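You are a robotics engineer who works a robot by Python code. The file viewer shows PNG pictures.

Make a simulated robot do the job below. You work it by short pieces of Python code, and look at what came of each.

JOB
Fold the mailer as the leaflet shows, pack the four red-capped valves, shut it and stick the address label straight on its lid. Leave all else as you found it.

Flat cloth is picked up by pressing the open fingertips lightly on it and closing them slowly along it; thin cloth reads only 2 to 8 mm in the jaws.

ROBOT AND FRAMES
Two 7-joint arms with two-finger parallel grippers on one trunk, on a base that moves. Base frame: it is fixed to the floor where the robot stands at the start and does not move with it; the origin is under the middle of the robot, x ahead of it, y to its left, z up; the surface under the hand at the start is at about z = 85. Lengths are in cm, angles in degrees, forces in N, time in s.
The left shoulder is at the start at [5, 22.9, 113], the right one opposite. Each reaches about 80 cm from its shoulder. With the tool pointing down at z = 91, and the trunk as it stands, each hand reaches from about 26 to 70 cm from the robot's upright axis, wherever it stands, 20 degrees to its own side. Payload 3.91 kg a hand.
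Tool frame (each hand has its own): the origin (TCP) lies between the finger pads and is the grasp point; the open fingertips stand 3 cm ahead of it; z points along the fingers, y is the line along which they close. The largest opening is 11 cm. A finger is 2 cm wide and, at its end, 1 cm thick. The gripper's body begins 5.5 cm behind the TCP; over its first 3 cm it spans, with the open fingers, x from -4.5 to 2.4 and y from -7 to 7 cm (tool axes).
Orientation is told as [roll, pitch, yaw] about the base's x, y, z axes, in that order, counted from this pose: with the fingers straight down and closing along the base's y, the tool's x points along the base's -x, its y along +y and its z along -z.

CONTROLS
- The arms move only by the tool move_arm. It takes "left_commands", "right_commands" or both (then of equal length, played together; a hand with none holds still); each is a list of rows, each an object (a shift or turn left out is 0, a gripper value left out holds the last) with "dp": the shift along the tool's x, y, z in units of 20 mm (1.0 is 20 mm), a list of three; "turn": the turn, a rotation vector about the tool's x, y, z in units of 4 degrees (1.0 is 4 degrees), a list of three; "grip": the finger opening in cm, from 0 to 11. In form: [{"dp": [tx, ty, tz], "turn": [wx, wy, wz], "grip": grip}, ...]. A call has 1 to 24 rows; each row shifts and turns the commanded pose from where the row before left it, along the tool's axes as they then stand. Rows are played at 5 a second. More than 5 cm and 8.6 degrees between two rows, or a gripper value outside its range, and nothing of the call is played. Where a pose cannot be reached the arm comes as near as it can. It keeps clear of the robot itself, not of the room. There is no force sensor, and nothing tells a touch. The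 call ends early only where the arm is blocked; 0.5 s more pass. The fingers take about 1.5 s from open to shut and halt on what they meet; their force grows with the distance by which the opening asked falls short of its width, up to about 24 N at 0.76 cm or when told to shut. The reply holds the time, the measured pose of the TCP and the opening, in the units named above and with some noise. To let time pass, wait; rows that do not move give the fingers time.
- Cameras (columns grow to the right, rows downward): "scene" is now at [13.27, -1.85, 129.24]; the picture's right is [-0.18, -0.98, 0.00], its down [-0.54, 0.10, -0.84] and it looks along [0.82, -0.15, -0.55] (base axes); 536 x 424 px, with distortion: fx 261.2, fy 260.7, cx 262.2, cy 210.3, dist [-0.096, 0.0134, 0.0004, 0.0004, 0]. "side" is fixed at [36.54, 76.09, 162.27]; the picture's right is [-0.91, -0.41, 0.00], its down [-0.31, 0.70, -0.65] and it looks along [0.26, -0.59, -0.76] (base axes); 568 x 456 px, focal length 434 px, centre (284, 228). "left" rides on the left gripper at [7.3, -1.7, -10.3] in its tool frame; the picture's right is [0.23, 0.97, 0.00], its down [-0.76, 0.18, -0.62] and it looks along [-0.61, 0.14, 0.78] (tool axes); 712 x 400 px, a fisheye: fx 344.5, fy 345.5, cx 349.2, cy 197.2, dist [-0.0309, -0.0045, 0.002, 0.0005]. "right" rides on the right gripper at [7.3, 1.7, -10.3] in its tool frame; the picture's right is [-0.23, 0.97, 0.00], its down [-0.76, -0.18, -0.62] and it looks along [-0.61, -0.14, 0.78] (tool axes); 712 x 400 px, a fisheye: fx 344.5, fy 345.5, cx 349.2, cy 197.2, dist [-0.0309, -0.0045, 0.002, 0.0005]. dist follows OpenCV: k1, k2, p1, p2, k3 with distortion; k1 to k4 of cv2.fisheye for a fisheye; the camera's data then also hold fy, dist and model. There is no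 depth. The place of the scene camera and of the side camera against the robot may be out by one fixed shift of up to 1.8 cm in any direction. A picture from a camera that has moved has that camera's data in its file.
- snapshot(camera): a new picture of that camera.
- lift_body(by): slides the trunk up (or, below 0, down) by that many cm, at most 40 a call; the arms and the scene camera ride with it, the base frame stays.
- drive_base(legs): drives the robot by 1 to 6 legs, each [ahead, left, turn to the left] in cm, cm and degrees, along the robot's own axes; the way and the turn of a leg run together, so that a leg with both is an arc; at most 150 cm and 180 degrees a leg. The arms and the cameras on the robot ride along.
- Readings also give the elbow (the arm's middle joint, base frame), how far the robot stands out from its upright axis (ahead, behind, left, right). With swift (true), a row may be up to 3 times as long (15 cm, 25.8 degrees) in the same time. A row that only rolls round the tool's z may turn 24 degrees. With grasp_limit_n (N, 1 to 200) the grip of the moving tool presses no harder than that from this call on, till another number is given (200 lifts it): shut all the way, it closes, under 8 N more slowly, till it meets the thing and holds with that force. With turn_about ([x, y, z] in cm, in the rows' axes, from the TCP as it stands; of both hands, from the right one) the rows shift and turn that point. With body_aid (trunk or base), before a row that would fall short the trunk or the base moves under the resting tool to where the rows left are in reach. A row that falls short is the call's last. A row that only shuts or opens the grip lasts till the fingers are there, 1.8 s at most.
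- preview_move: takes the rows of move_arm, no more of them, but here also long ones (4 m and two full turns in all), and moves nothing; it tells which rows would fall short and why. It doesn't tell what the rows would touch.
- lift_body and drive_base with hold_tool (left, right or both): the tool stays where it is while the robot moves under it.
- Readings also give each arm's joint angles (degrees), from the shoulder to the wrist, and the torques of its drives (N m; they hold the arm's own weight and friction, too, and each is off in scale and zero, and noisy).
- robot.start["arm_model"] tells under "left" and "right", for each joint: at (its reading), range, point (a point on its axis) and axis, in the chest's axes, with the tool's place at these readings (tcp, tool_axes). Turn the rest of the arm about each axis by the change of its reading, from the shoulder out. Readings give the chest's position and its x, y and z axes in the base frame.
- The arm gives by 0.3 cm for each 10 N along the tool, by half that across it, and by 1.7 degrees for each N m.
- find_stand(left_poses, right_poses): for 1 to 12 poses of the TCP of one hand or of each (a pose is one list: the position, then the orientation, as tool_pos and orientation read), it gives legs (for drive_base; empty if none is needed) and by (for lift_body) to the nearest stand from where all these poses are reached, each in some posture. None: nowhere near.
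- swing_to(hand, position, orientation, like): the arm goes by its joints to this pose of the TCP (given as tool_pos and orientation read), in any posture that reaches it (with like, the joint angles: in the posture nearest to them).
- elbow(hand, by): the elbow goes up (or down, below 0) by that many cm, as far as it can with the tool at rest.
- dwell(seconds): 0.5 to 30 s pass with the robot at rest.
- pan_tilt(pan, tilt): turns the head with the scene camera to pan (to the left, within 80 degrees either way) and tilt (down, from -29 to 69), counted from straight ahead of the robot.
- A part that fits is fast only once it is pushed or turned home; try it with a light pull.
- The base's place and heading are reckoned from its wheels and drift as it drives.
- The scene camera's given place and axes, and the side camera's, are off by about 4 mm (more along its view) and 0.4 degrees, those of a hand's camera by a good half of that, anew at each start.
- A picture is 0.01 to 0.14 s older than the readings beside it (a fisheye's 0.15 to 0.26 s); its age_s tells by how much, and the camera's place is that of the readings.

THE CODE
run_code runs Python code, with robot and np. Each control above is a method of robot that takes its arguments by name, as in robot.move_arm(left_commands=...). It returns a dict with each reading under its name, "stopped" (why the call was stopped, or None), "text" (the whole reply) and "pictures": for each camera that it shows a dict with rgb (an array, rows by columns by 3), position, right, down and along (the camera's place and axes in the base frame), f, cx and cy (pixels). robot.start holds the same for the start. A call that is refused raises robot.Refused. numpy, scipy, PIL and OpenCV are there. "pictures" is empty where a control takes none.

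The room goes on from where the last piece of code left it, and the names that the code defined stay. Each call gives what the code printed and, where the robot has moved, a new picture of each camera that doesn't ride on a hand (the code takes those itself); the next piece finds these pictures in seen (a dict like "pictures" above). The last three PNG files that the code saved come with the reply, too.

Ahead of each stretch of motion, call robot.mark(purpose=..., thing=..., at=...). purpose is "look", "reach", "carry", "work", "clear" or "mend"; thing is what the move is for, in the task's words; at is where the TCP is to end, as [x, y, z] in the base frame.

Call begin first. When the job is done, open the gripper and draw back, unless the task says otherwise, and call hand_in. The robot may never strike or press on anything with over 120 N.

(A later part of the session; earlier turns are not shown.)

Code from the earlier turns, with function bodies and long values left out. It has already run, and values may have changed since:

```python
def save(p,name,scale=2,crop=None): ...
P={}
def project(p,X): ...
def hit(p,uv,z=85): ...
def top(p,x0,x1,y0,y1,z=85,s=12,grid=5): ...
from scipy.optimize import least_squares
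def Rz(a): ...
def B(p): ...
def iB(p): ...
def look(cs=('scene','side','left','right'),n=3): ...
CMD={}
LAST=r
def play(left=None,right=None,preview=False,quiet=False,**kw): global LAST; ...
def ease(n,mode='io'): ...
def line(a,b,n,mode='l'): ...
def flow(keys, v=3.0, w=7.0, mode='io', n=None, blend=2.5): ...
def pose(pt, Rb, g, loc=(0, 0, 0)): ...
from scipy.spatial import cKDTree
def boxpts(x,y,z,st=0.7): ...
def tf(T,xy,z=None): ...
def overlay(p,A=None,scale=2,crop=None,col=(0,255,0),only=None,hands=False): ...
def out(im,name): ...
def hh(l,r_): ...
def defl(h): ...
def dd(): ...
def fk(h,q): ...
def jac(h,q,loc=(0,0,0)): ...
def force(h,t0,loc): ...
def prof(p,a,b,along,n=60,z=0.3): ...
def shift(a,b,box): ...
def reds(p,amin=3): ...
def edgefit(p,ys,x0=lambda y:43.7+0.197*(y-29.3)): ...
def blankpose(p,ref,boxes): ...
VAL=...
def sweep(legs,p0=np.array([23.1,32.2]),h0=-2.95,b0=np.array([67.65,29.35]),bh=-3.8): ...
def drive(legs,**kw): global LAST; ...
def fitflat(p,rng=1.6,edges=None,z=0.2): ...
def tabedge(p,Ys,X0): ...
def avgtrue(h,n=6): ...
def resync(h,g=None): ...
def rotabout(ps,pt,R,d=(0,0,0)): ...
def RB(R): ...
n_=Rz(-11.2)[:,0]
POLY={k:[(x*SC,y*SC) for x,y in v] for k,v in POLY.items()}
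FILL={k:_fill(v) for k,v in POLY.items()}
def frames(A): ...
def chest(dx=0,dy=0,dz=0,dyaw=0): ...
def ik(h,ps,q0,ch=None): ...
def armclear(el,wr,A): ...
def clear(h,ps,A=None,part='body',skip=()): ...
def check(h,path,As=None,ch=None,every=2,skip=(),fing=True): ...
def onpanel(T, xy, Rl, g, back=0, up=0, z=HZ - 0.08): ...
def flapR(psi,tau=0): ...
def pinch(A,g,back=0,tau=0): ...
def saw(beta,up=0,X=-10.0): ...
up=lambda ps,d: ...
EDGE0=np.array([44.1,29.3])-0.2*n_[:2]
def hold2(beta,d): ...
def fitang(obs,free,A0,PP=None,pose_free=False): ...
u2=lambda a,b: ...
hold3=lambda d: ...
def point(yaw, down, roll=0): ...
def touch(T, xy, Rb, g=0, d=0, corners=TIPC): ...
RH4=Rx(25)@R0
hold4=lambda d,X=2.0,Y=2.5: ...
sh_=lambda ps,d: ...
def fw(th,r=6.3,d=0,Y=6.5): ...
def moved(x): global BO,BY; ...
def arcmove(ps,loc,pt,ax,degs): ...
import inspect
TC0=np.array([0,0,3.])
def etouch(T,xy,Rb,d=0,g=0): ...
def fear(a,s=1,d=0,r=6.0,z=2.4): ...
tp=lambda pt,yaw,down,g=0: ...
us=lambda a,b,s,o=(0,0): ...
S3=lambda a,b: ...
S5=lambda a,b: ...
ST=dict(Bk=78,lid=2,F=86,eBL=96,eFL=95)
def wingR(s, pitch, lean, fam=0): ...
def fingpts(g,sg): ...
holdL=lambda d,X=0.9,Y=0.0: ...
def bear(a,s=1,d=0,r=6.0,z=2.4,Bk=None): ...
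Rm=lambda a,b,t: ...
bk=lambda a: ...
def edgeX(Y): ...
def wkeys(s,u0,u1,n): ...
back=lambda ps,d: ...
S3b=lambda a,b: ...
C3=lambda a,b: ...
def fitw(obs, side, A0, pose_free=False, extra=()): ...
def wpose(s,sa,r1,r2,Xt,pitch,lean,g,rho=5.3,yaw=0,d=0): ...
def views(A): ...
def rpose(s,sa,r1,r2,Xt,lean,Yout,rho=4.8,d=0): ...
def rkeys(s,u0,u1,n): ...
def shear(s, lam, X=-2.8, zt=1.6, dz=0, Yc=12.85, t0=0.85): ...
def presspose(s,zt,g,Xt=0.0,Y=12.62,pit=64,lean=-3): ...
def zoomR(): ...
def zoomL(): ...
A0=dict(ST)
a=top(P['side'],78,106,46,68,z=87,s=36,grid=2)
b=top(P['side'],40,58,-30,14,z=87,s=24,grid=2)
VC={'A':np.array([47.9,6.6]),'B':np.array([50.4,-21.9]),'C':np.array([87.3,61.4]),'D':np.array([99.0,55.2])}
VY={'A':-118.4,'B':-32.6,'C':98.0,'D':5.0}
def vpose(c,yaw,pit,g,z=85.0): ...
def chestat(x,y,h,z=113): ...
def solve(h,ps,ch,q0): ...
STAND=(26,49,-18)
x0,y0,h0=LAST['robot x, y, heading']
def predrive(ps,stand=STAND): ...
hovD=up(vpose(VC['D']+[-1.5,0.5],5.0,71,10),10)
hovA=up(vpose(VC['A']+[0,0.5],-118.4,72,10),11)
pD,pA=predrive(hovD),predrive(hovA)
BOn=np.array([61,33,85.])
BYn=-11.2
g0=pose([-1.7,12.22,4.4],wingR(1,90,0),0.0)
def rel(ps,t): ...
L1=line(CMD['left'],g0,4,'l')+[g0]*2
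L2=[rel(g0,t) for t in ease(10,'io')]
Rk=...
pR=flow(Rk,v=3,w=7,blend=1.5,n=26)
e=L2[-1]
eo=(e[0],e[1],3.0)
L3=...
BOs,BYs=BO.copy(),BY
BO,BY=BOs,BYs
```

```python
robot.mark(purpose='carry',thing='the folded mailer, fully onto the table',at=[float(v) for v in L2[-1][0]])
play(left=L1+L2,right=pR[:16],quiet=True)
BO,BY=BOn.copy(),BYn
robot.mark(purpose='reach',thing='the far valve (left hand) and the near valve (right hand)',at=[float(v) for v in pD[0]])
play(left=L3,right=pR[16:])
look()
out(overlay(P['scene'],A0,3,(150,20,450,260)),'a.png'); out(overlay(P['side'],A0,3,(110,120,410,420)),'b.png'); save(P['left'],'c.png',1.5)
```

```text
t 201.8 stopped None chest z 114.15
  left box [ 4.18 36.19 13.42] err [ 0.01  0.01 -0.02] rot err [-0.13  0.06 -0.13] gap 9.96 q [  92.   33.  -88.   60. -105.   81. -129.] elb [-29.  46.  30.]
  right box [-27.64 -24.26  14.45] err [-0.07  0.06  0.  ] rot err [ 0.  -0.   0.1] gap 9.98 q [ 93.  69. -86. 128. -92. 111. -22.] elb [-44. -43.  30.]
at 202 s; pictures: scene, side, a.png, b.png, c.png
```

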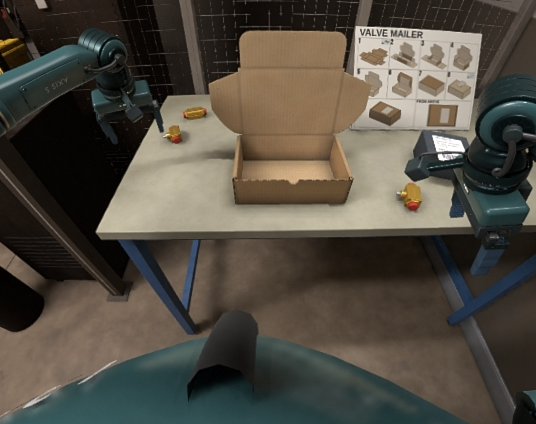

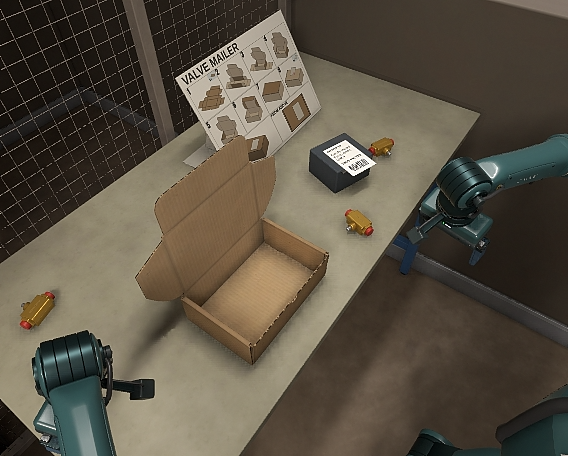

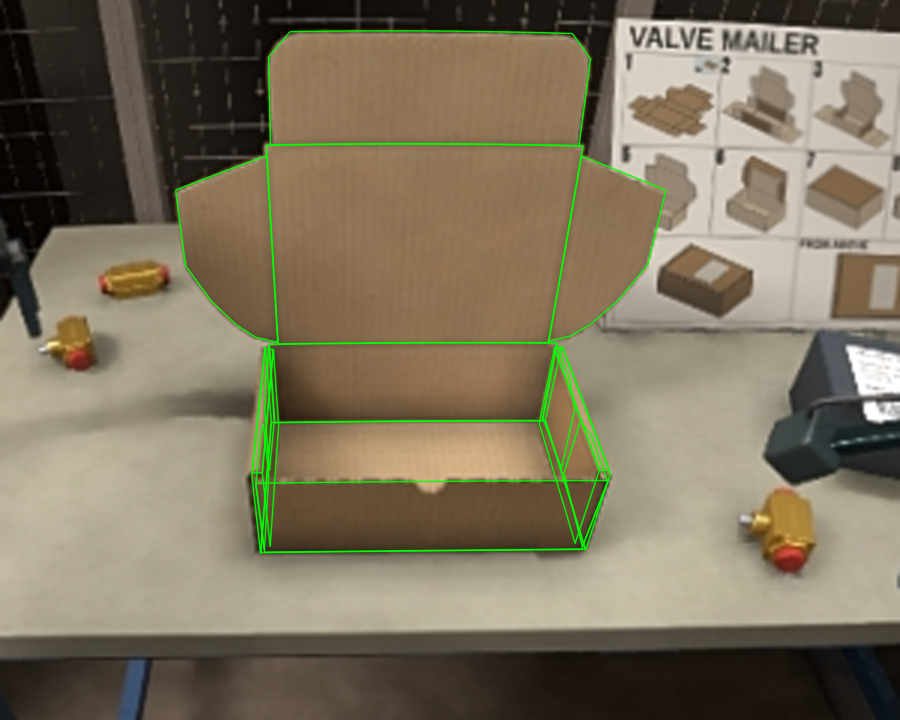

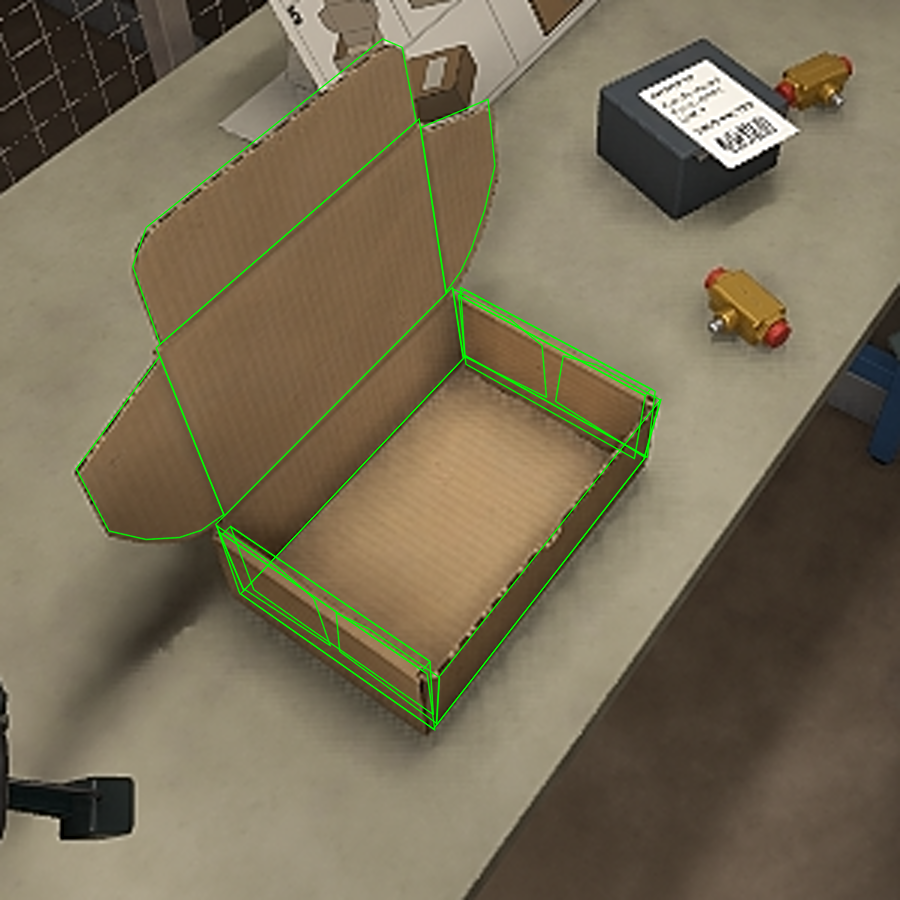

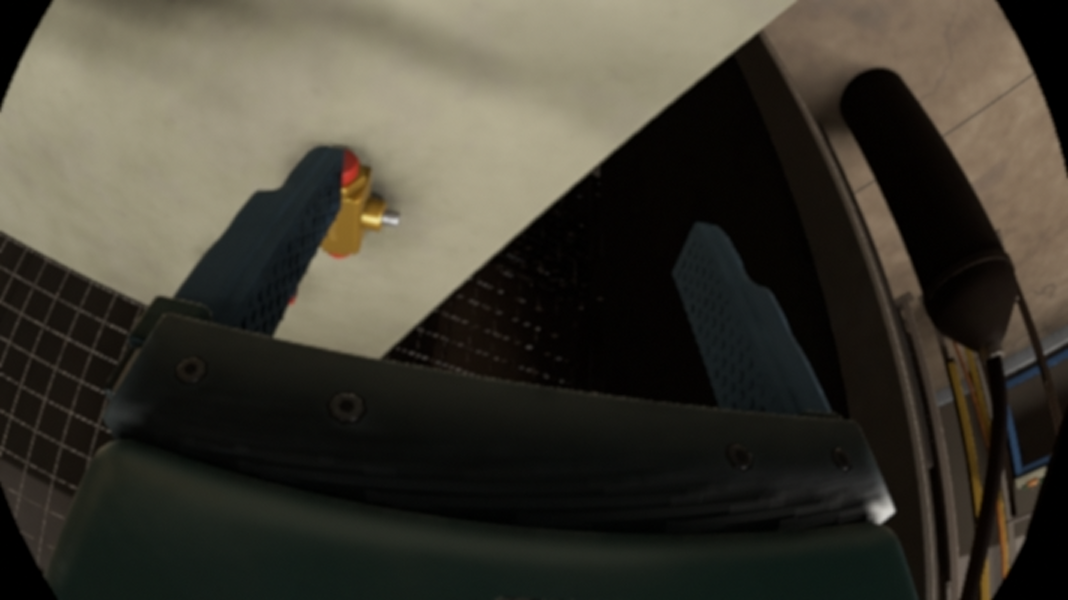

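```python
P2={c:P[c] for c in P}
d=Rz(-h0)@np.array([STAND[0]-x0,STAND[1]-y0,0]); print(d,STAND[2]-h0)
robot.mark(purpose='reach',thing='the valves (drive up to the table)',at=[float(v) for v in hovD[0]])
drive([[float(d[0]),float(d[1]),float(STAND[2]-h0)]])
resync('left'); resync('right')
look()
print(CMD['left'][0],CMD['right'][0])
out(overlay(P['scene'],A0,2),'a.png'); save(P['left'],'b.png',1.5); save(P['right'],'c.png',1.5)
```

```text
[23.85  0.71  0.  ] -6.5
['t: 203.9', 'left_tool_pos: [96.65, 54.7, 98.45]'] [25.57, 47.01, -17.6] [ 25.62  47.32 114.15] -6.07070048358714
t 203.9 stopped None chest z 114.12
  left box [30.76 28.21 13.45] err [ 0.2  -0.15  0.01] rot err [-0.12  0.07 -0.06] gap 9.96 q [  92.   33.  -88.   60. -105.   81. -129.] elb [-1. 41. 30.]
  right box [ -7.33 -28.59  14.61] err [ 0.08 -0.15  0.16] rot err [-0.1   0.03 -0.03] gap 9.98 q [ 93.  68. -86. 128. -91. 112. -22.] elb [-25. -45.  30.]
[96.67 54.77 98.43] [48.34  6.37 99.6 ]
at 204 s; pictures: scene, side, a.png, b.png, c.png
```

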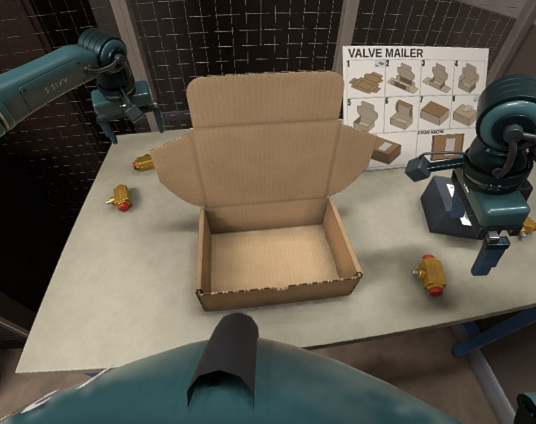

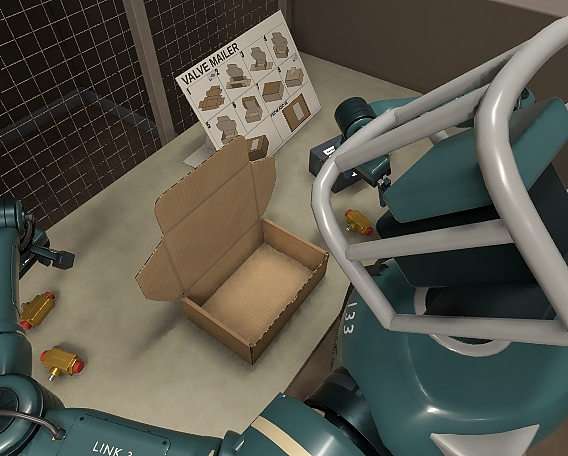

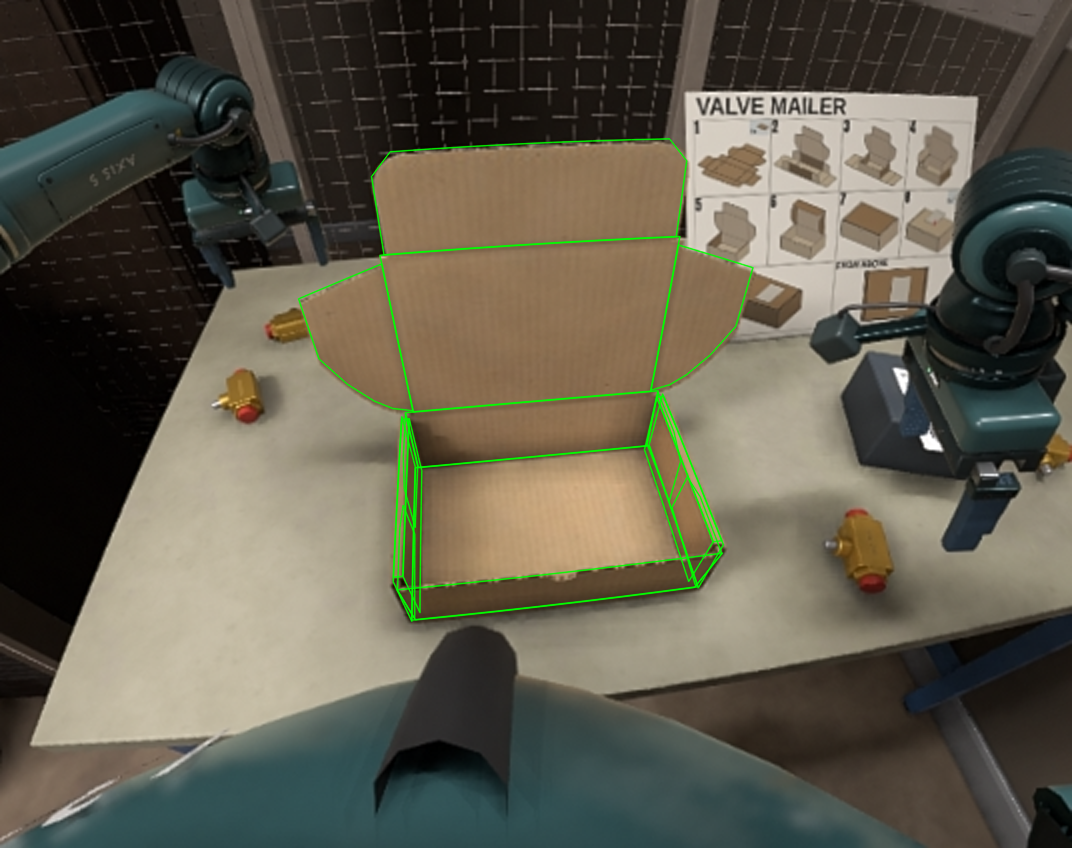

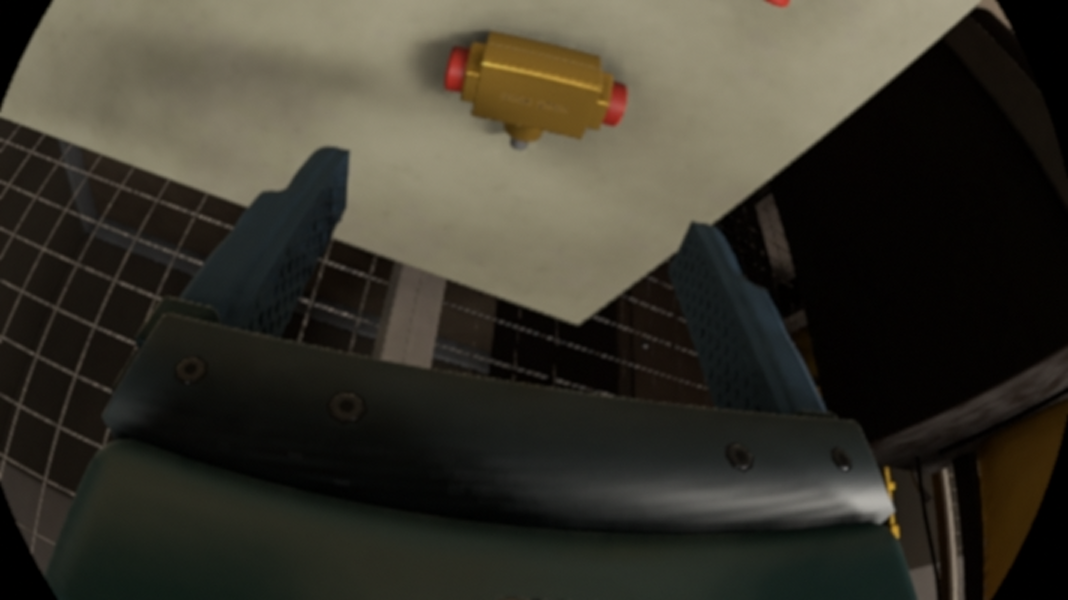

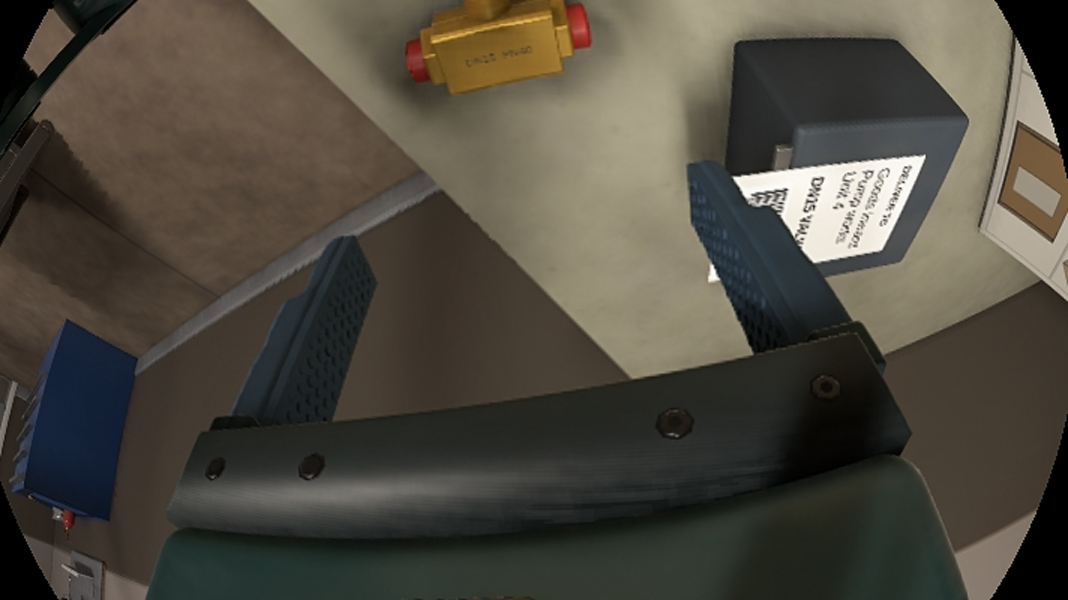

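```python
def fitvalve(obs,c0,yaw0,dims=None):
    # obs: (cam,(u,v,w) in units of half body length / half width / height, px); caps as ('c',sign)
    def f(x):
        L,w,Lt=dims or x[3:6]; o=[]
        for c,q,uv in obs:
            Q=[q[1]*Lt/2,0,w/2] if q[0]=='c' else [q[0]*L/2,q[1]*w/2,q[2]*w]
            o+=list(project(P[c],np.r_[x[0],x[1],85]+Rz(x[2])@np.array(Q))-np.array(uv))
        return np.array(o)
    s_=least_squares(f,[*c0,yaw0]+([] if dims else [5.1,3,7.7]),loss='soft_l1'); print(s_.x.round(2),'res',s_.fun.round(1)); return s_.x
U=lambda a,b:us(a,b,1.5)
xD=fitvalve([('left',(-1,1,1),U(486,57)),('left',(1,1,1),U(601,75)),('left',(1,-1,1),U(583,137)),('left',(-1,-1,1),U(472,114)),('left',(-1,1,0),U(489,33)),('left',(1,1,0),U(598,55)),('left',('c',-1),U(446,68)),('left',('c',1),U(626,104))],VC['D'],95)
xA=fitvalve([('right',(-1,1,1),U(432,34)),('right',(1,1,1),U(552,11)),('right',(1,-1,1),U(563,71)),('right',(-1,-1,1),U(451,94)),('right',('c',-1),U(406,62)),('right',('c',1),U(591,24))],VC['A'],-28)
print(iB(hit(P['scene'],[u2(416,619),u2(699,586)],85)),iB(hit(P['scene'],[u2(396,589),u2(721,553)],92.85)))
save(P['scene'],'a.png',4,(180,180,380,325))
```

```text
[99.42 55.51 96.57  4.94  2.76  8.2 ] res [-2.6  3.9  0.   8.4  0.  -0.6  0.8  0.3  1.  -0.7  0.3 -0.1 -0.4 -1.  -0.4 -0.5]
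[ 48.22   6.32 -30.53   4.91   3.02   8.34] res [-0.3  1.7 -0.   0.4 -0.5  0.7 -0.1 -0.2  0.4 -2.1  0.6 -1.7]
[[ -8.09  12.22   0.  ]
 [ -8.1  -12.81   0.  ]] [[ -8.85  12.36   7.85]
 [ -8.9  -12.26   7.85]]
at 204 s; pictures: a.png
```

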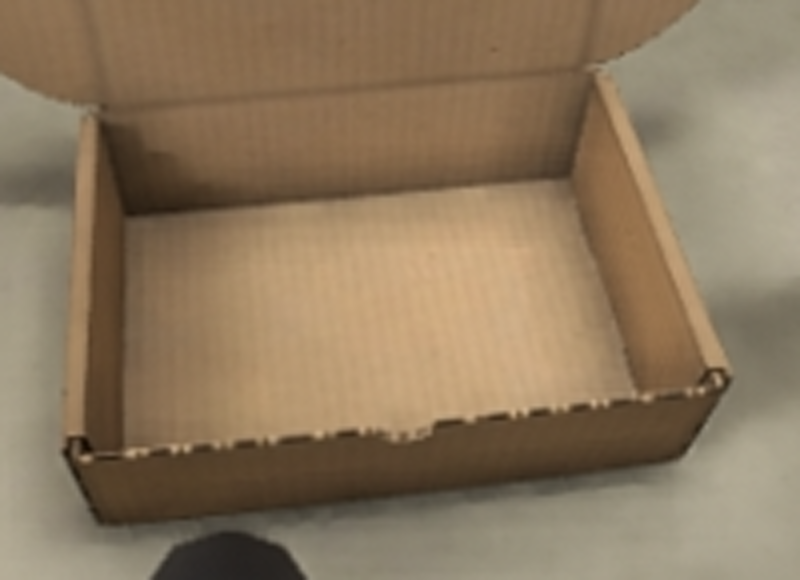

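```python
DIM=(5.0,3.0,8.2)
xD=fitvalve([('left',(1,-1,1),U(583,137)),('left',(-1,-1,1),U(472,114)),('left',(-1,1,0),U(489,33)),('left',(1,1,0),U(598,55)),('left',('c',-1),U(446,68)),('left',('c',1),U(626,104))],VC['D'],95,DIM)
gD=vpose(xD[:2],xD[2]-90,71,10.4); gA=vpose(xA[:2],xA[2]-90,72,10.4)
pL=flow([CMD['left'],back(gD,5),gD],v=2.2,blend=1.5); pR=flow([CMD['right'],up(gA,5),gA],v=2.2,blend=1.5,n=len(pL))
r=play(left=pL,right=pR,preview=True)
robot.mark(purpose='reach',thing='two of the red-capped valves',at=[float(v) for v in gA[0]])
play(left=pL,right=pR)
look(('left','right'))
save(P['left'],'b.png',1.5); save(P['right'],'c.png',1.5)
```

```text
[99.41 55.5  96.98] res [ 0.1  2.7 -0.4  3.8  0.5 -2.1  1.  -1.8 -0.9  0.1 -0.2 -0. ]
every row is in reach
t 206.1 stopped None chest z 113.86
  left box [32.63 29.23  3.59] err [-0.04 -0.1   0.15] rot err [-0.15 -0.15 -0.25] gap 10.33 q [  82.   29.  -88.   50. -108.   70. -131.] elb [-1. 39. 25.]
  right box [ -7.15 -28.     3.4 ] err [-0.    0.06 -0.05] rot err [-0.06  0.12  0.2 ] gap 10.46 q [  77.   66.  -91.  126. -107.  100.  -17.] elb [-24. -45.  26.]
at 206 s; pictures: scene, side, b.png, c.png
```

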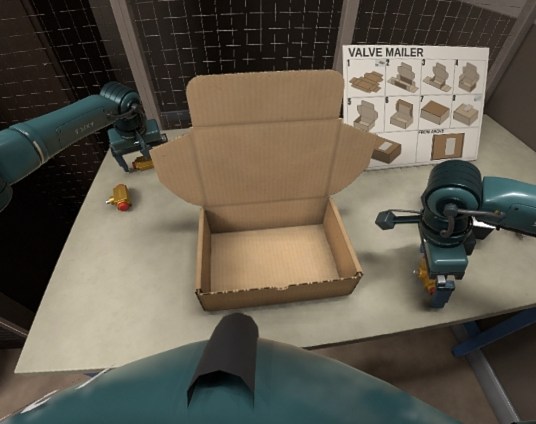

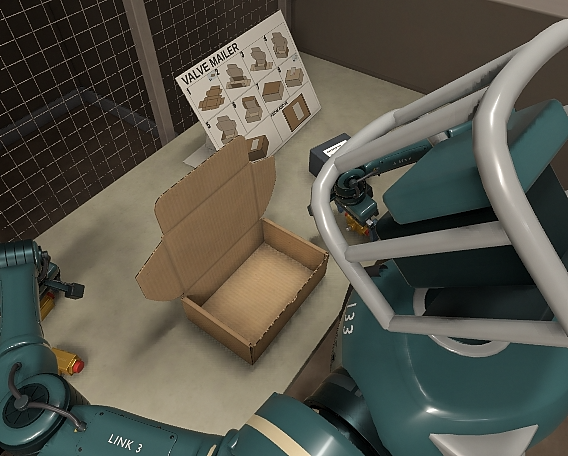

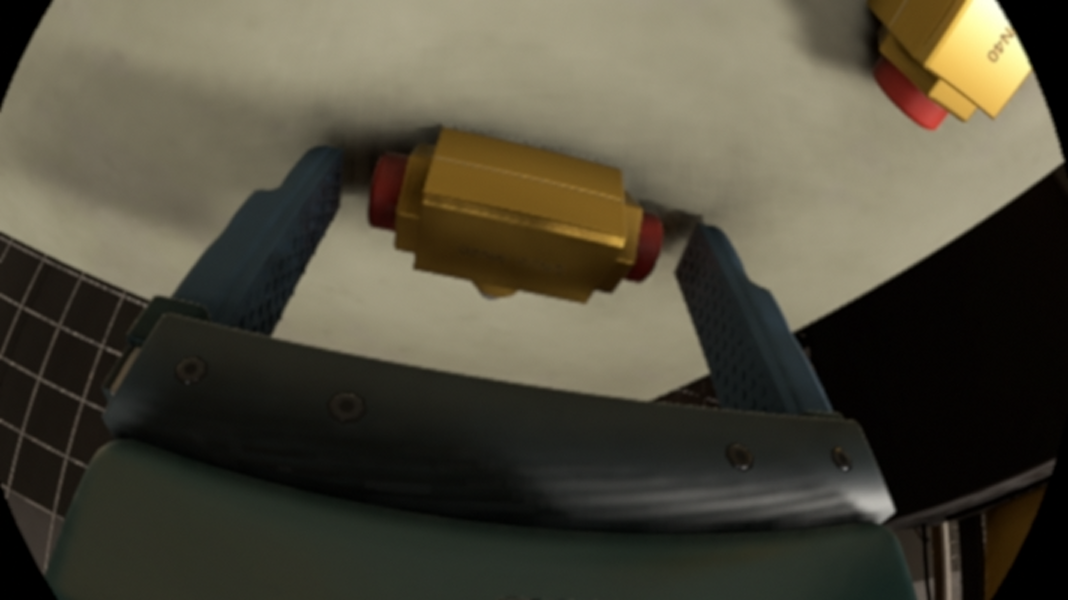

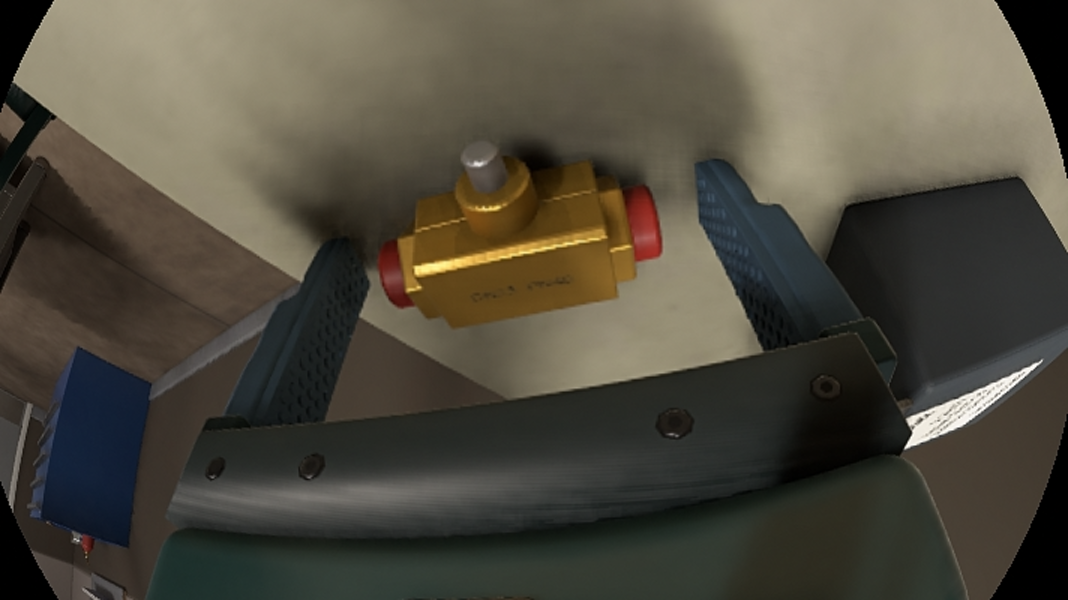

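```python
GC=6.8
wg=lambda ps,g:(ps[0],ps[1],g)
def put(X,Y,pit,g=GC,fam=0,dz=0): return vpose(B([X,Y,0])[:2],BY+180*fam,pit if fam==0 else 180-pit,g,85.3+dz)
def vclear(ps,A):
    Q=iB(boxpts((-1.6,3.8),(-4.2,4.2),(0.5,3.6),.5)@ps[1].T+ps[0]); T=frames(A); t=cKDTree(Q)
    return round(min(t.query(tf(T[k],FILL[k]))[0].min() for k in POLY if k!='base'),1)
putA=put(5.0,-5.2,72); putD=put(3.6,5.2,71)
cA,cD=wg(gA,GC),wg(gD,GC)
bp=lambda pt,R,g:(B(pt),R,g)
Rk=[cA,up(cA,5),bp([-5,-23,13.5],Rm(cA[1],putA[1],.3),GC),bp([-1,-11,14],Rm(cA[1],putA[1],.75),GC),bp([2.6,-5.3,11.5],putA[1],GC),up(putA,4),putA]
pR=flow(Rk,v=2.6,w=7,blend=1.5)
stby=bp([3,27,15],Rm(cD[1],putD[1],.7),GC)
pL=flow([cD,up(cD,6),bp([22,29,14],Rm(cD[1],putD[1],.3),GC),stby],v=2.0,blend=2,n=len(pR))
print(len(pR)); check('right',pR,A0,every=2); check('left',pL,A0,every=3); print([vclear(k,A0) for k in pR],[float(hh(a,b)) for a,b in zip(pL,pR)][-4:])
robot.mark(purpose='reach',thing='two of the red-capped valves',at=[float(v) for v in gA[0]])
play(left=[cD],right=[cA])
```

```text
26
0 [ -7.1 -28.1   4. ] body sR 4.0 tab 8.5 | fing sR 11.7 tab 0.9 | arm 11.3 q [  78.   67.  -91.  126. -106.  101.  -17.] e0.0 el [-25. -45.  26.]
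2 [ -7.1 -28.1   6.3] body r1R 5.6 tab 10.8 | fing sR 12.1 tab 3.2 | arm 11.6 q [  81.   67.  -89.  127. -103.  103.  -18.] e0.0 el [-25. -45.  27.]
4 [ -6.8 -27.3   9.2] body sR 7.4 tab 13.7 | fing sR 12.6 tab 6.0 | arm 12.4 q [  84.   66.  -87.  128. -100.  107.  -21.] e0.0 el [-24. -45.  27.]
6 [ -6.  -25.3  11.3] body r1R 8.7 tab 15.7 | fing dR 11.1 tab 8.1 | arm 13.4 q [ 87.  63. -85. 130. -99. 108. -30.] e0.0 el [-22. -45.  28.]
8 [ -5.1 -23.1  13.2] body dR 9.3 tab 17.7 | fing sR 9.7 tab 10.1 | arm 13.8 q [ 89.  60. -84. 131. -98. 109. -39.] e0.0 el [-21. -44.  29.]
10 [ -4.  -19.9  13.6] body dR 7.2 tab 18.1 | fing r1R 5.9 tab 10.5 | arm 13.3 q [ 90.  54. -84. 132. -99. 107. -48.] e0.0 el [-18. -42.  29.]
12 [ -2.9 -16.6  13.8] body dR 6.3 tab 18.3 | fing r1R 2.8 tab 10.6 | arm 12.9 q [  90.   49.  -84.  131. -100.  105.  -56.] e0.0 el [-16. -41.  29.]
14 [ -1.8 -13.3  13.9] body lid 5.8 tab 18.4 | fing r2R 3.0 tab 10.7 | arm 12.7 q [  91.   44.  -84.  130. -102.  103.  -66.] e0.0 el [-14. -39.  29.]
16 [ -0.5 -10.2  13.6] body lid 5.4 tab 18.1 | fing sR 2.5 tab 10.5 | arm 12.1 q [  90.   40.  -84.  128. -104.   99.  -77.] e0.0 el [-12. -37.  29.]
18 [ 1.3 -7.3 12.4] body lid 4.7 tab 16.9 | fing r2R 1.2 tab 9.2 | arm 10.6 q [  89.   36.  -86.  124. -107.   94.  -90.] e0.0 el [-11. -36.  29.]
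20 [ 3.2 -5.3 10.2] body lid 3.7 tab 14.7 | fing r2R 2.1 tab 7.1 | arm 8.7 q [  87.   33.  -88.  120. -110.   89. -100.] e0.0 el [-10. -34.  27.]
22 [ 4.3 -5.2  6.6] body lid 2.3 tab 11.1 | fing r2R 1.7 tab 3.5 | arm 7.2 q [  83.   32.  -91.  117. -115.   85. -101.] e0.0 el [-10. -34.  26.]
24 [ 4.4 -5.2  4.3] body r2R 1.0 tab 8.8 | fing base 1.0 tab 1.2 | arm 7.1 q [  81.   32.  -93.  116. -118.   83. -101.] e0.0 el [-10. -34.  24.]
25 [ 4.4 -5.2  3.7] body r2R 0.7 tab 8.2 | fing base 0.4 tab 0.6 | arm 7.0 q [  80.   32.  -93.  116. -119.   83. -101.] e0.0 el [-10. -34.  24.]
0 [32.7 29.3  3.8] body dL 11.5 tab 8.2 | fing dL 23.7 tab 0.7 | arm 10.2 q [  82.   29.  -88.   50. -108.   71. -131.] e0.0 el [-1. 39. 25.]
3 [32.7 29.3  6.6] body dL 11.2 tab 11.0 | fing dL 23.1 tab 3.4 | arm 10.8 q [  85.   30.  -88.   51. -108.   74. -131.] e0.0 el [-1. 40. 26.]
6 [30.8 29.3 10.2] body dL 9.2 tab 14.7 | fing dL 20.9 tab 7.1 | arm 12.1 q [  88.   34.  -87.   61. -107.   78. -128.] e0.0 el [-1. 42. 28.]
9 [26.1 29.1 12.3] body dL 5.3 tab 16.7 | fing dL 16.0 tab 9.1 | arm 11.9 q [  90.   43.  -87.   78. -107.   82. -123.] e0.0 el [-4. 46. 29.]
12 [21.2 28.9 14. ] body dL 3.3 tab 18.4 | fing dL 11.1 tab 10.8 | arm 11.1 q [  91.   50.  -86.   93. -106.   86. -118.] e0.0 el [-6. 49. 29.]
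15 [16.1 28.4 14.3] body dL 3.9 tab 18.7 | fing dL 6.5 tab 11.1 | arm 10.2 q [  92.   55.  -86.  106. -105.   88. -113.] e0.0 el [-8. 51. 30.]
18 [11.  27.8 14.6] body dL 3.0 tab 19.0 | fing dL 4.0 tab 11.4 | arm 11.0 q [  92.   60.  -85.  118. -104.   90. -108.] e0.0 el [-10.  53.  30.]
21 [ 6.1 27.3 14.8] body dL 3.3 tab 19.3 | fing dL 4.3 tab 11.7 | arm 13.2 q [  93.   64.  -84.  129. -103.   91. -103.] e0.0 el [-11.  54.  30.]
24 [ 3.4 27.  15. ] body dL 4.4 tab 19.4 | fing dL 5.7 tab 11.8 | arm 14.9 q [  93.   66.  -84.  134. -102.   92. -100.] e0.0 el [-12.  55.  30.]
25 [ 3. 27. 15.] body dL 4.7 tab 19.4 | fing dL 6.0 tab 11.8 | arm 15.2 q [  93.   66.  -84.  135. -102.   92.  -99.] e0.0 el [-12.  55.  30.]
[np.float64(10.9), np.float64(10.9), np.float64(10.9), np.float64(10.9), np.float64(10.5), np.float64(9.9), np.float64(9.3), np.float64(8.2), np.float64(7.0), np.float64(5.3), np.float64(3.4), np.float64(1.7), np.float64(1.1), np.float64(1.2), np.float64(1.3), np.float64(1.3), np.float64(1.0), np.float64(0.5), np.float64(0.6), np.float64(1.7), np.float64(2.4), np.float64(1.9), np.float64(1.5), np.float64(1.4), np.float64(1.3), np.float64(1.2)] [20.0, 20.1, 20.2, 20.2]
t 207.1 stopped None chest z 113.86
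  left box [32.57 29.18  3.53] err [-0.1  -0.14  0.09] rot err [-0.15 -0.15 -0.25] gap 7.84 q [  82.   29.  -88.   50. -108.   70. -131.] elb [-1. 39. 25.]
  right box [ -7.34 -28.18   3.33] err [-0.19 -0.12 -0.12] rot err [-0.03  0.21  0.17] gap 7.82 q [  77.   66.  -91.  126. -107.  100.  -18.] elb [-24. -46.  26.]
at 207 s; pictures: scene, side
```

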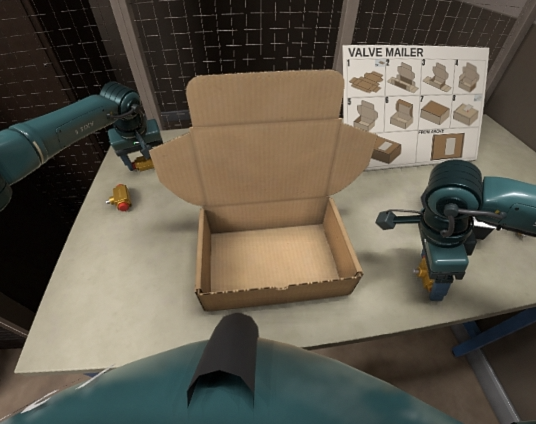

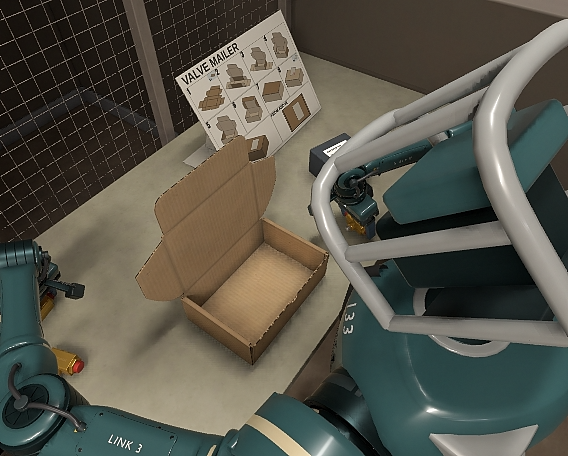

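```python
Rk=[cA,up(cA,6),bp([-5,-23,14.8],Rm(cA[1],putA[1],.3),GC),bp([-1,-11,15.3],Rm(cA[1],putA[1],.75),GC),bp([2.2,-5.2,13.2],putA[1],GC),up(putA,4),putA]
pR=flow(Rk,v=2.7,w=7,blend=1.5)
pL=flow([cD,up(cD,6),bp([22,30,14],Rm(cD[1],putD[1],.3),GC),bp([3,27.5,15.3],Rm(cD[1],putD[1],.7),GC)],v=2.0,blend=2,n=len(pR))
print(len(pR),min(vclear(k,A0) for k in pR))
robot.mark(purpose='carry',thing='a valve into the mailer',at=[float(v) for v in putA[0]])
play(left=pL,right=pR)
look(); dd()
out(overlay(P['right'],A0,1.5),'a.png'); save(P['left'],'b.png',1.5); save(P['side'],'c.png',3,(110,160,410,420))
```

```text
27 1.2
t 214.4 stopped None chest z 113.29
  left box [ 2.96 27.35 15.45] err [-0.04 -0.15  0.15] rot err [ 0.1  -0.09 -0.22] gap 7.83 q [  90.   66.  -78.  135. -100.   95. -101.] elb [-12.  55.  29.]
  right box [ 4.27 -5.19  3.68] err [-0.1   0.01 -0.07] rot err [-0.19 -0.2  -0.06] gap 7.81 q [  82.   32.  -94.  116. -117.   82. -100.] elb [-10. -34.  25.]
left defl [-0.09 -0.01  0.06] [ 0.13 -0.02 -0.09] tq [8.26, -0.04, 6.04, -0.97, -0.64, -0.2, -0.07]
right defl [-0.14  0.01 -0.05] [ 0.05 -0.27  0.07] tq [14.45, -0.43, 7.33, 1.31, -0.49, -0.12, -0.19]
at 214 s; pictures: scene, side, a.png, b.png, c.png
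```

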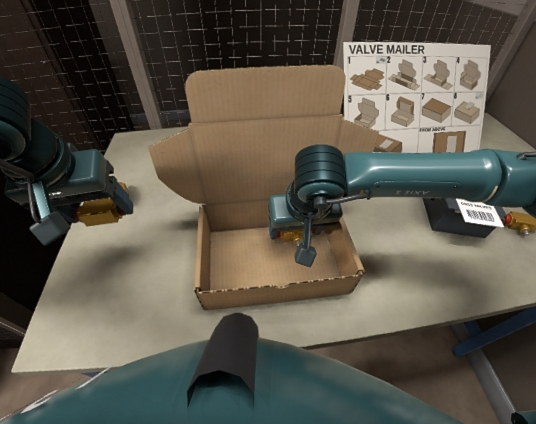

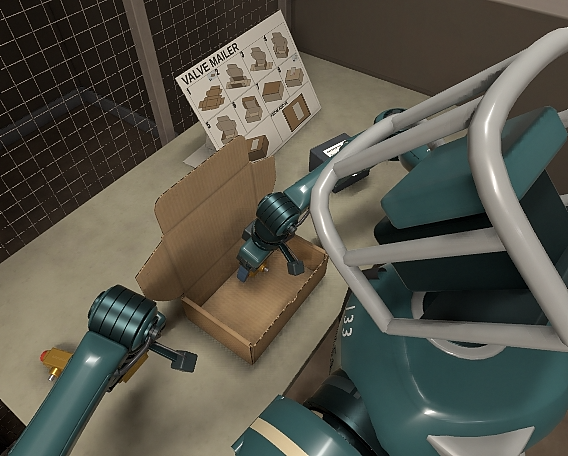

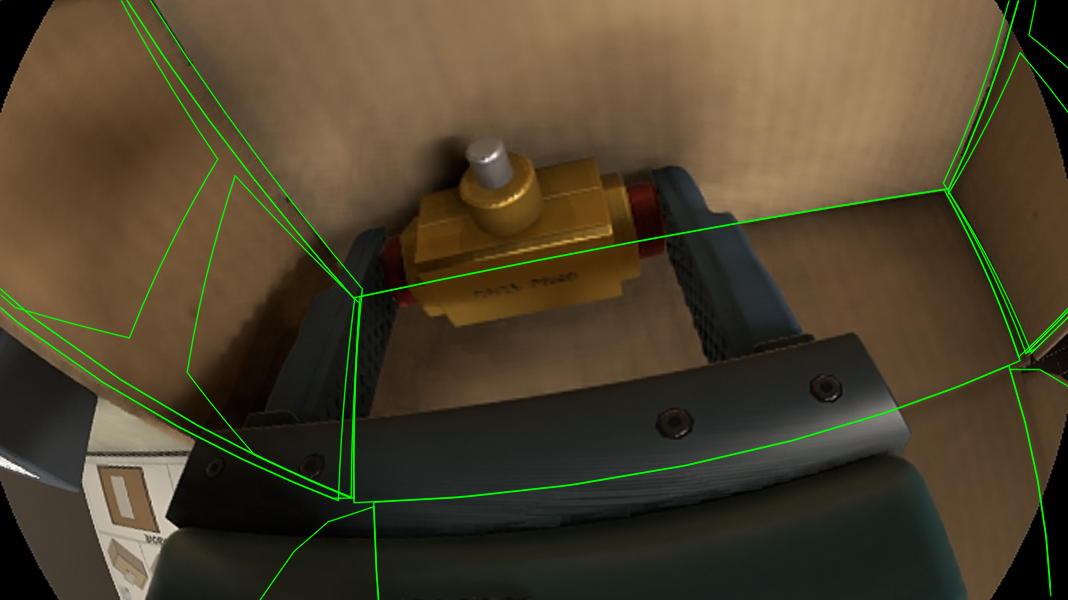

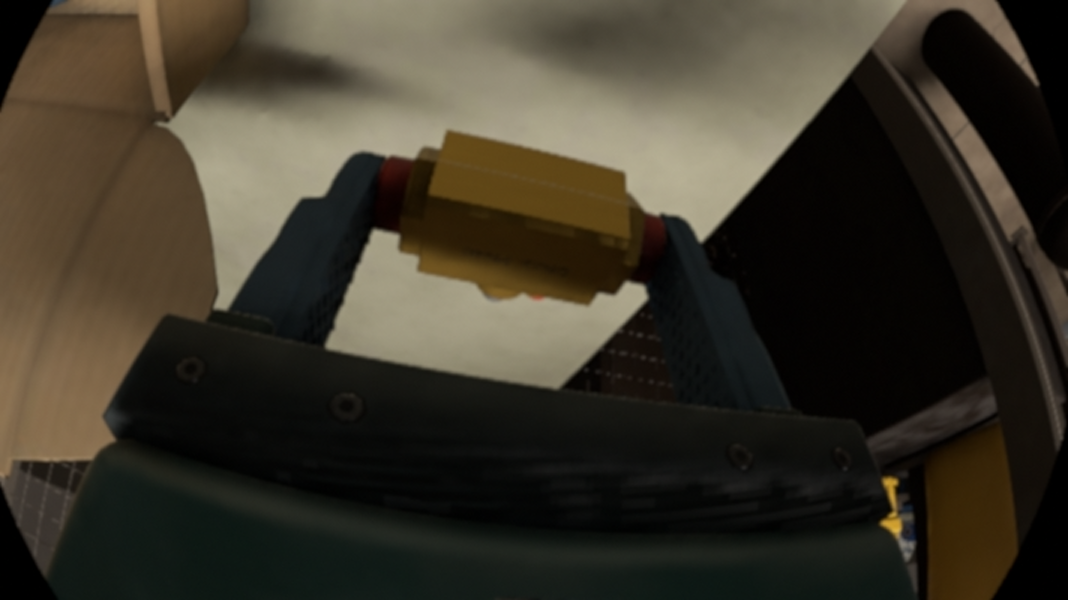

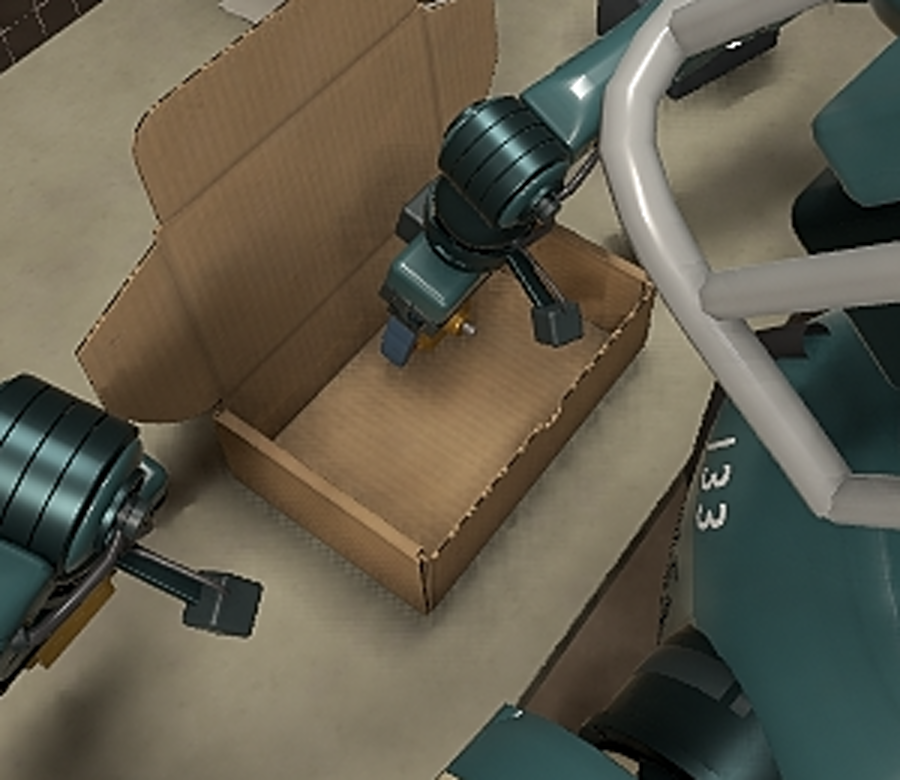

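```python
q0=np.array(LAST['right_joint angles'])
for pit in (72,80,90):
    for yaw in (-31,-36):
        q,e,el,wr=solve('right',vpose(VC['B'],yaw,pit,10.4),chest(),q0); print(pit,yaw,q.round(0),round(e,2),B(el).round(0))
oA=wg(putA,8.8); hovB=up(vpose(VC['B'],-33,80,10.4),9)
Rk=[oA,up(oA,4),bp([2.2,-5.4,13.2],putA[1],8.8),bp([-1,-14,15.3],Rm(putA[1],hovB[1],.2),9.5),(np.array([52,0,103.]),Rm(putA[1],hovB[1],.6),10.4),(np.array([49.5,-15,101.5]),Rm(putA[1],hovB[1],.9),10.4),hovB]
pR=flow(Rk,v=3.2,w=7,blend=1.5)
c=CMD['left']
Lk=[c,bp([1,14,15.3],putD[1],GC),bp([1.2,5.2,13.2],putD[1],GC),up(putD,4),putD]
pL=flow(Lk,v=2.3,blend=1.5); pL=[c]*(len(pR)-len(pL))+pL
print(len(pR),len(pL),[float(hh(a,b)) for a,b in zip(pL,pR)][::2],min(vclear(k,A0) for k in pL))
check('left',pL,A0,every=3); check('right',pR,A0,every=3)
r=play(left=pL,right=pR,preview=True)
```

```text
72 -31 [  83.   86.  -95.   84.  -93.   61. -168.] 0.0 [ 18.  -7. 113.]
72 -36 [  83.   86.  -95.   85.  -95.   61. -161.] 0.0 [ 18.  -7. 113.]
80 -31 [  84.   81.  -94.   77.  -90.   70. -171.] 0.0 [ 21.  -7. 112.]
80 -36 [  83.   81.  -93.   77.  -91.   70. -165.] 0.0 [ 21.  -7. 112.]
90 -31 [  82.   75.  -90.   68.  -90.   82. -172.] 0.93 [ 24.  -7. 112.]
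90 -36 [  84.   74.  -93.   66.  -88.   81. -170.] 0.01 [ 25.  -7. 112.]
25 25 [20.7, 20.4, 20.4, 24.4, 28.2, 30.4, 32.0, 33.6, 35.3, 37.6, 42.6, 45.9, 47.3] 1.1
0 [ 3.  27.5 15.3] body dL 5.1 tab 19.7 | fing dL 6.3 tab 12.1 | arm 15.5 q [  90.   66.  -79.  135. -101.   95. -101.] e0.0 el [-12.  55.  29.]
3 [ 3.  27.5 15.3] body dL 5.1 tab 19.7 | fing dL 6.3 tab 12.1 | arm 15.5 q [  90.   66.  -79.  135. -101.   95. -101.] e0.0 el [-12.  55.  29.]
6 [ 3.  27.5 15.3] body dL 5.1 tab 19.7 | fing dL 6.3 tab 12.1 | arm 15.5 q [  90.   66.  -79.  135. -101.   95. -101.] e0.0 el [-12.  55.  29.]
9 [ 2.5 24.3 15.3] body dL 4.5 tab 19.7 | fing dL 5.2 tab 12.1 | arm 14.8 q [  91.   60.  -79.  135. -101.   96.  -96.] e0.0 el [-10.  53.  29.]
12 [ 1.6 18.  15.3] body dL 5.6 tab 19.7 | fing sL 4.2 tab 12.1 | arm 12.7 q [  91.   46.  -80.  133. -101.   99.  -87.] e0.0 el [-5. 48. 29.]
15 [ 1.1 11.5 14.7] body lid 6.3 tab 19.1 | fing r1L 4.2 tab 11.5 | arm 11.4 q [  91.   32.  -82.  127. -103.  100.  -81.] e0.0 el [-1. 41. 29.]
18 [ 1.3  5.6 12.8] body lid 5.9 tab 17.2 | fing r2L 2.5 tab 9.7 | arm 9.2 q [  90.   21.  -85.  119. -106.   99.  -77.] e0.0 el [ 1. 35. 28.]
21 [2.9 5.2 6.9] body r2L 3.4 tab 11.3 | fing r2L 1.7 tab 3.8 | arm 6.8 q [  85.   21.  -91.  115. -115.   93.  -79.] e0.0 el [ 1. 35. 25.]
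24 [2.9 5.2 3.7] body r2L 0.7 tab 8.2 | fing base 0.4 tab 0.6 | arm 6.3 q [  82.   21.  -94.  114. -119.   90.  -79.] e0.0 el [ 1. 35. 24.]
0 [ 4.4 -5.2  4.5] body r2R 1.1 tab 8.9 | fing r2R 0.7 tab 1.3 | arm 7.1 q [  83.   32.  -94.  116. -116.   82. -100.] e0.0 el [-10. -34.  25.]
3 [ 3.7 -5.3  9.4] body lid 3.1 tab 13.9 | fing r2R 0.8 tab 6.2 | arm 8.1 q [  88.   33.  -90.  119. -109.   87. -101.] e0.0 el [-10. -34.  27.]
6 [ 0.6 -9.7 14.2] body lid 6.2 tab 18.8 | fing sR 3.4 tab 11.1 | arm 11.3 q [  93.   43.  -85.  127. -101.   91. -101.] e0.0 el [-13. -38.  30.]
9 [ -1.3 -18.4  15.9] body dR 7.7 tab 20.5 | fing sR 4.7 tab 12.7 | arm 14.6 q [  94.   60.  -82.  130.  -95.   92. -111.] e0.0 el [-21. -44.  30.]
12 [ -1.9 -27.5  17.1] body dR 8.6 tab 21.8 | fing dR 9.1 tab 13.9 | arm 19.2 q [  95.   75.  -80.  126.  -92.   92. -125.] e0.0 el [-28. -46.  30.]
15 [ -2.3 -36.6  17.8] body dR 14.7 tab 22.5 | fing dR 14.9 tab 14.6 | arm 23.9 q [  95.   84.  -80.  117.  -91.   93. -140.] e0.0 el [-33. -47.  29.]
18 [ -2.1 -45.7  16.9] body dR 22.8 tab 21.8 | fing dR 22.7 tab 13.7 | arm 29.4 q [  94.   87.  -81.  102.  -92.   92. -154.] e0.0 el [-35. -47.  29.]
21 [ -0.9 -52.8  14.3] body dR 29.0 tab 19.3 | fing dR 29.0 tab 11.2 | arm 33.7 q [  92.   84.  -83.   86.  -93.   88. -164.] e0.0 el [-34. -47.  29.]
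24 [ -0.1 -55.8  12.5] body dR 31.4 tab 17.5 | fing dR 31.5 tab 9.4 | arm 35.4 q [  90.   82.  -84.   78.  -93.   86. -169.] e0.0 el [-32. -47.  28.]
every row is in reach
at 214 s; pictures: scene, side
```

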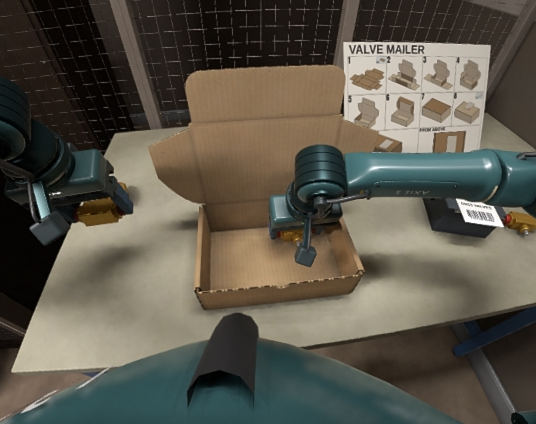

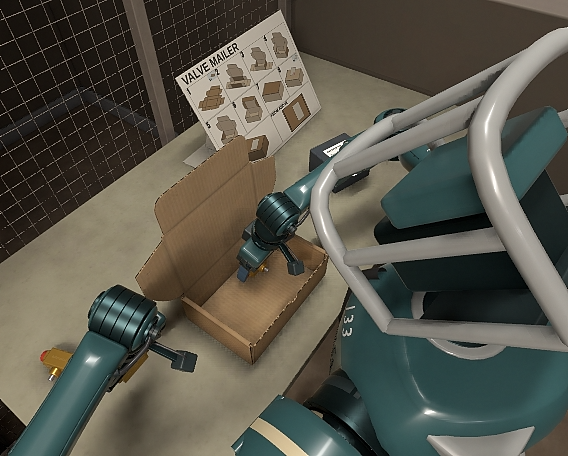

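```python
hovB=up(vpose(VC['B'],-34,76,10.4),9)
Rk=[oA,up(oA,4),bp([2.2,-5.3,13.2],putA[1],8.8),bp([-1,-14,15.3],Rm(putA[1],hovB[1],.3),9.5),(np.array([52,0,103.]),Rm(putA[1],hovB[1],.7),10.4),(np.array([49.5,-15,101.5]),Rm(putA[1],hovB[1],.95),10.4),hovB]
pR=flow(Rk,v=3.2,w=7,blend=1.5); pL=flow(Lk,v=2.0,blend=1.5); pL=[c]*(len(pR)-len(pL))+pL
print(len(pR),min(hh(a,b) for a,b in zip(pL,pR)))
robot.mark(purpose='clear',thing='the first valve in the mailer',at=[float(v) for v in oA[0]])
play(right=[oA],quiet=True)
robot.mark(purpose='carry',thing='a valve into the mailer (right hand goes for the next)',at=[float(v) for v in putD[0]])
play(left=pL,right=pR)
look(); dd()
out(overlay(P['left'],A0,1.5),'a.png'); save(P['right'],'b.png',1.5); out(top(P['side'],78,96,52,70,z=88,s=40,grid=2),'c.png')
```

```text
25 19.9
t 221.0 stopped None chest z 113.72
  left box [2.94 5.33 3.8 ] err [0.01 0.13 0.06] rot err [-0.19 -0.1  -0.37] gap 7.83 q [  82.   21.  -95.  115. -119.   89.  -78.] elb [ 1. 35. 24.]
  right box [ -0.3  -55.62  12.42] err [-0.11  0.1  -0.07] rot err [-0.04 -0.09  0.3 ] gap 10.4 q [  86.   85.  -82.   82.  -94.   81. -167.] elb [-34. -47.  29.]
left defl [-0.05  0.1   0.04] [-0.3   0.   -0.22] tq [11.5, 0.68, 5.85, 0.83, -0.58, 0.07, 0.0]
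right defl [-0.04 -0.05 -0.14] [-0.03 -0.18  0.45] tq [7.77, 1.02, 6.13, 0.92, -0.16, -0.15, -0.05]
at 221 s; pictures: scene, side, a.png, b.png, c.png
```

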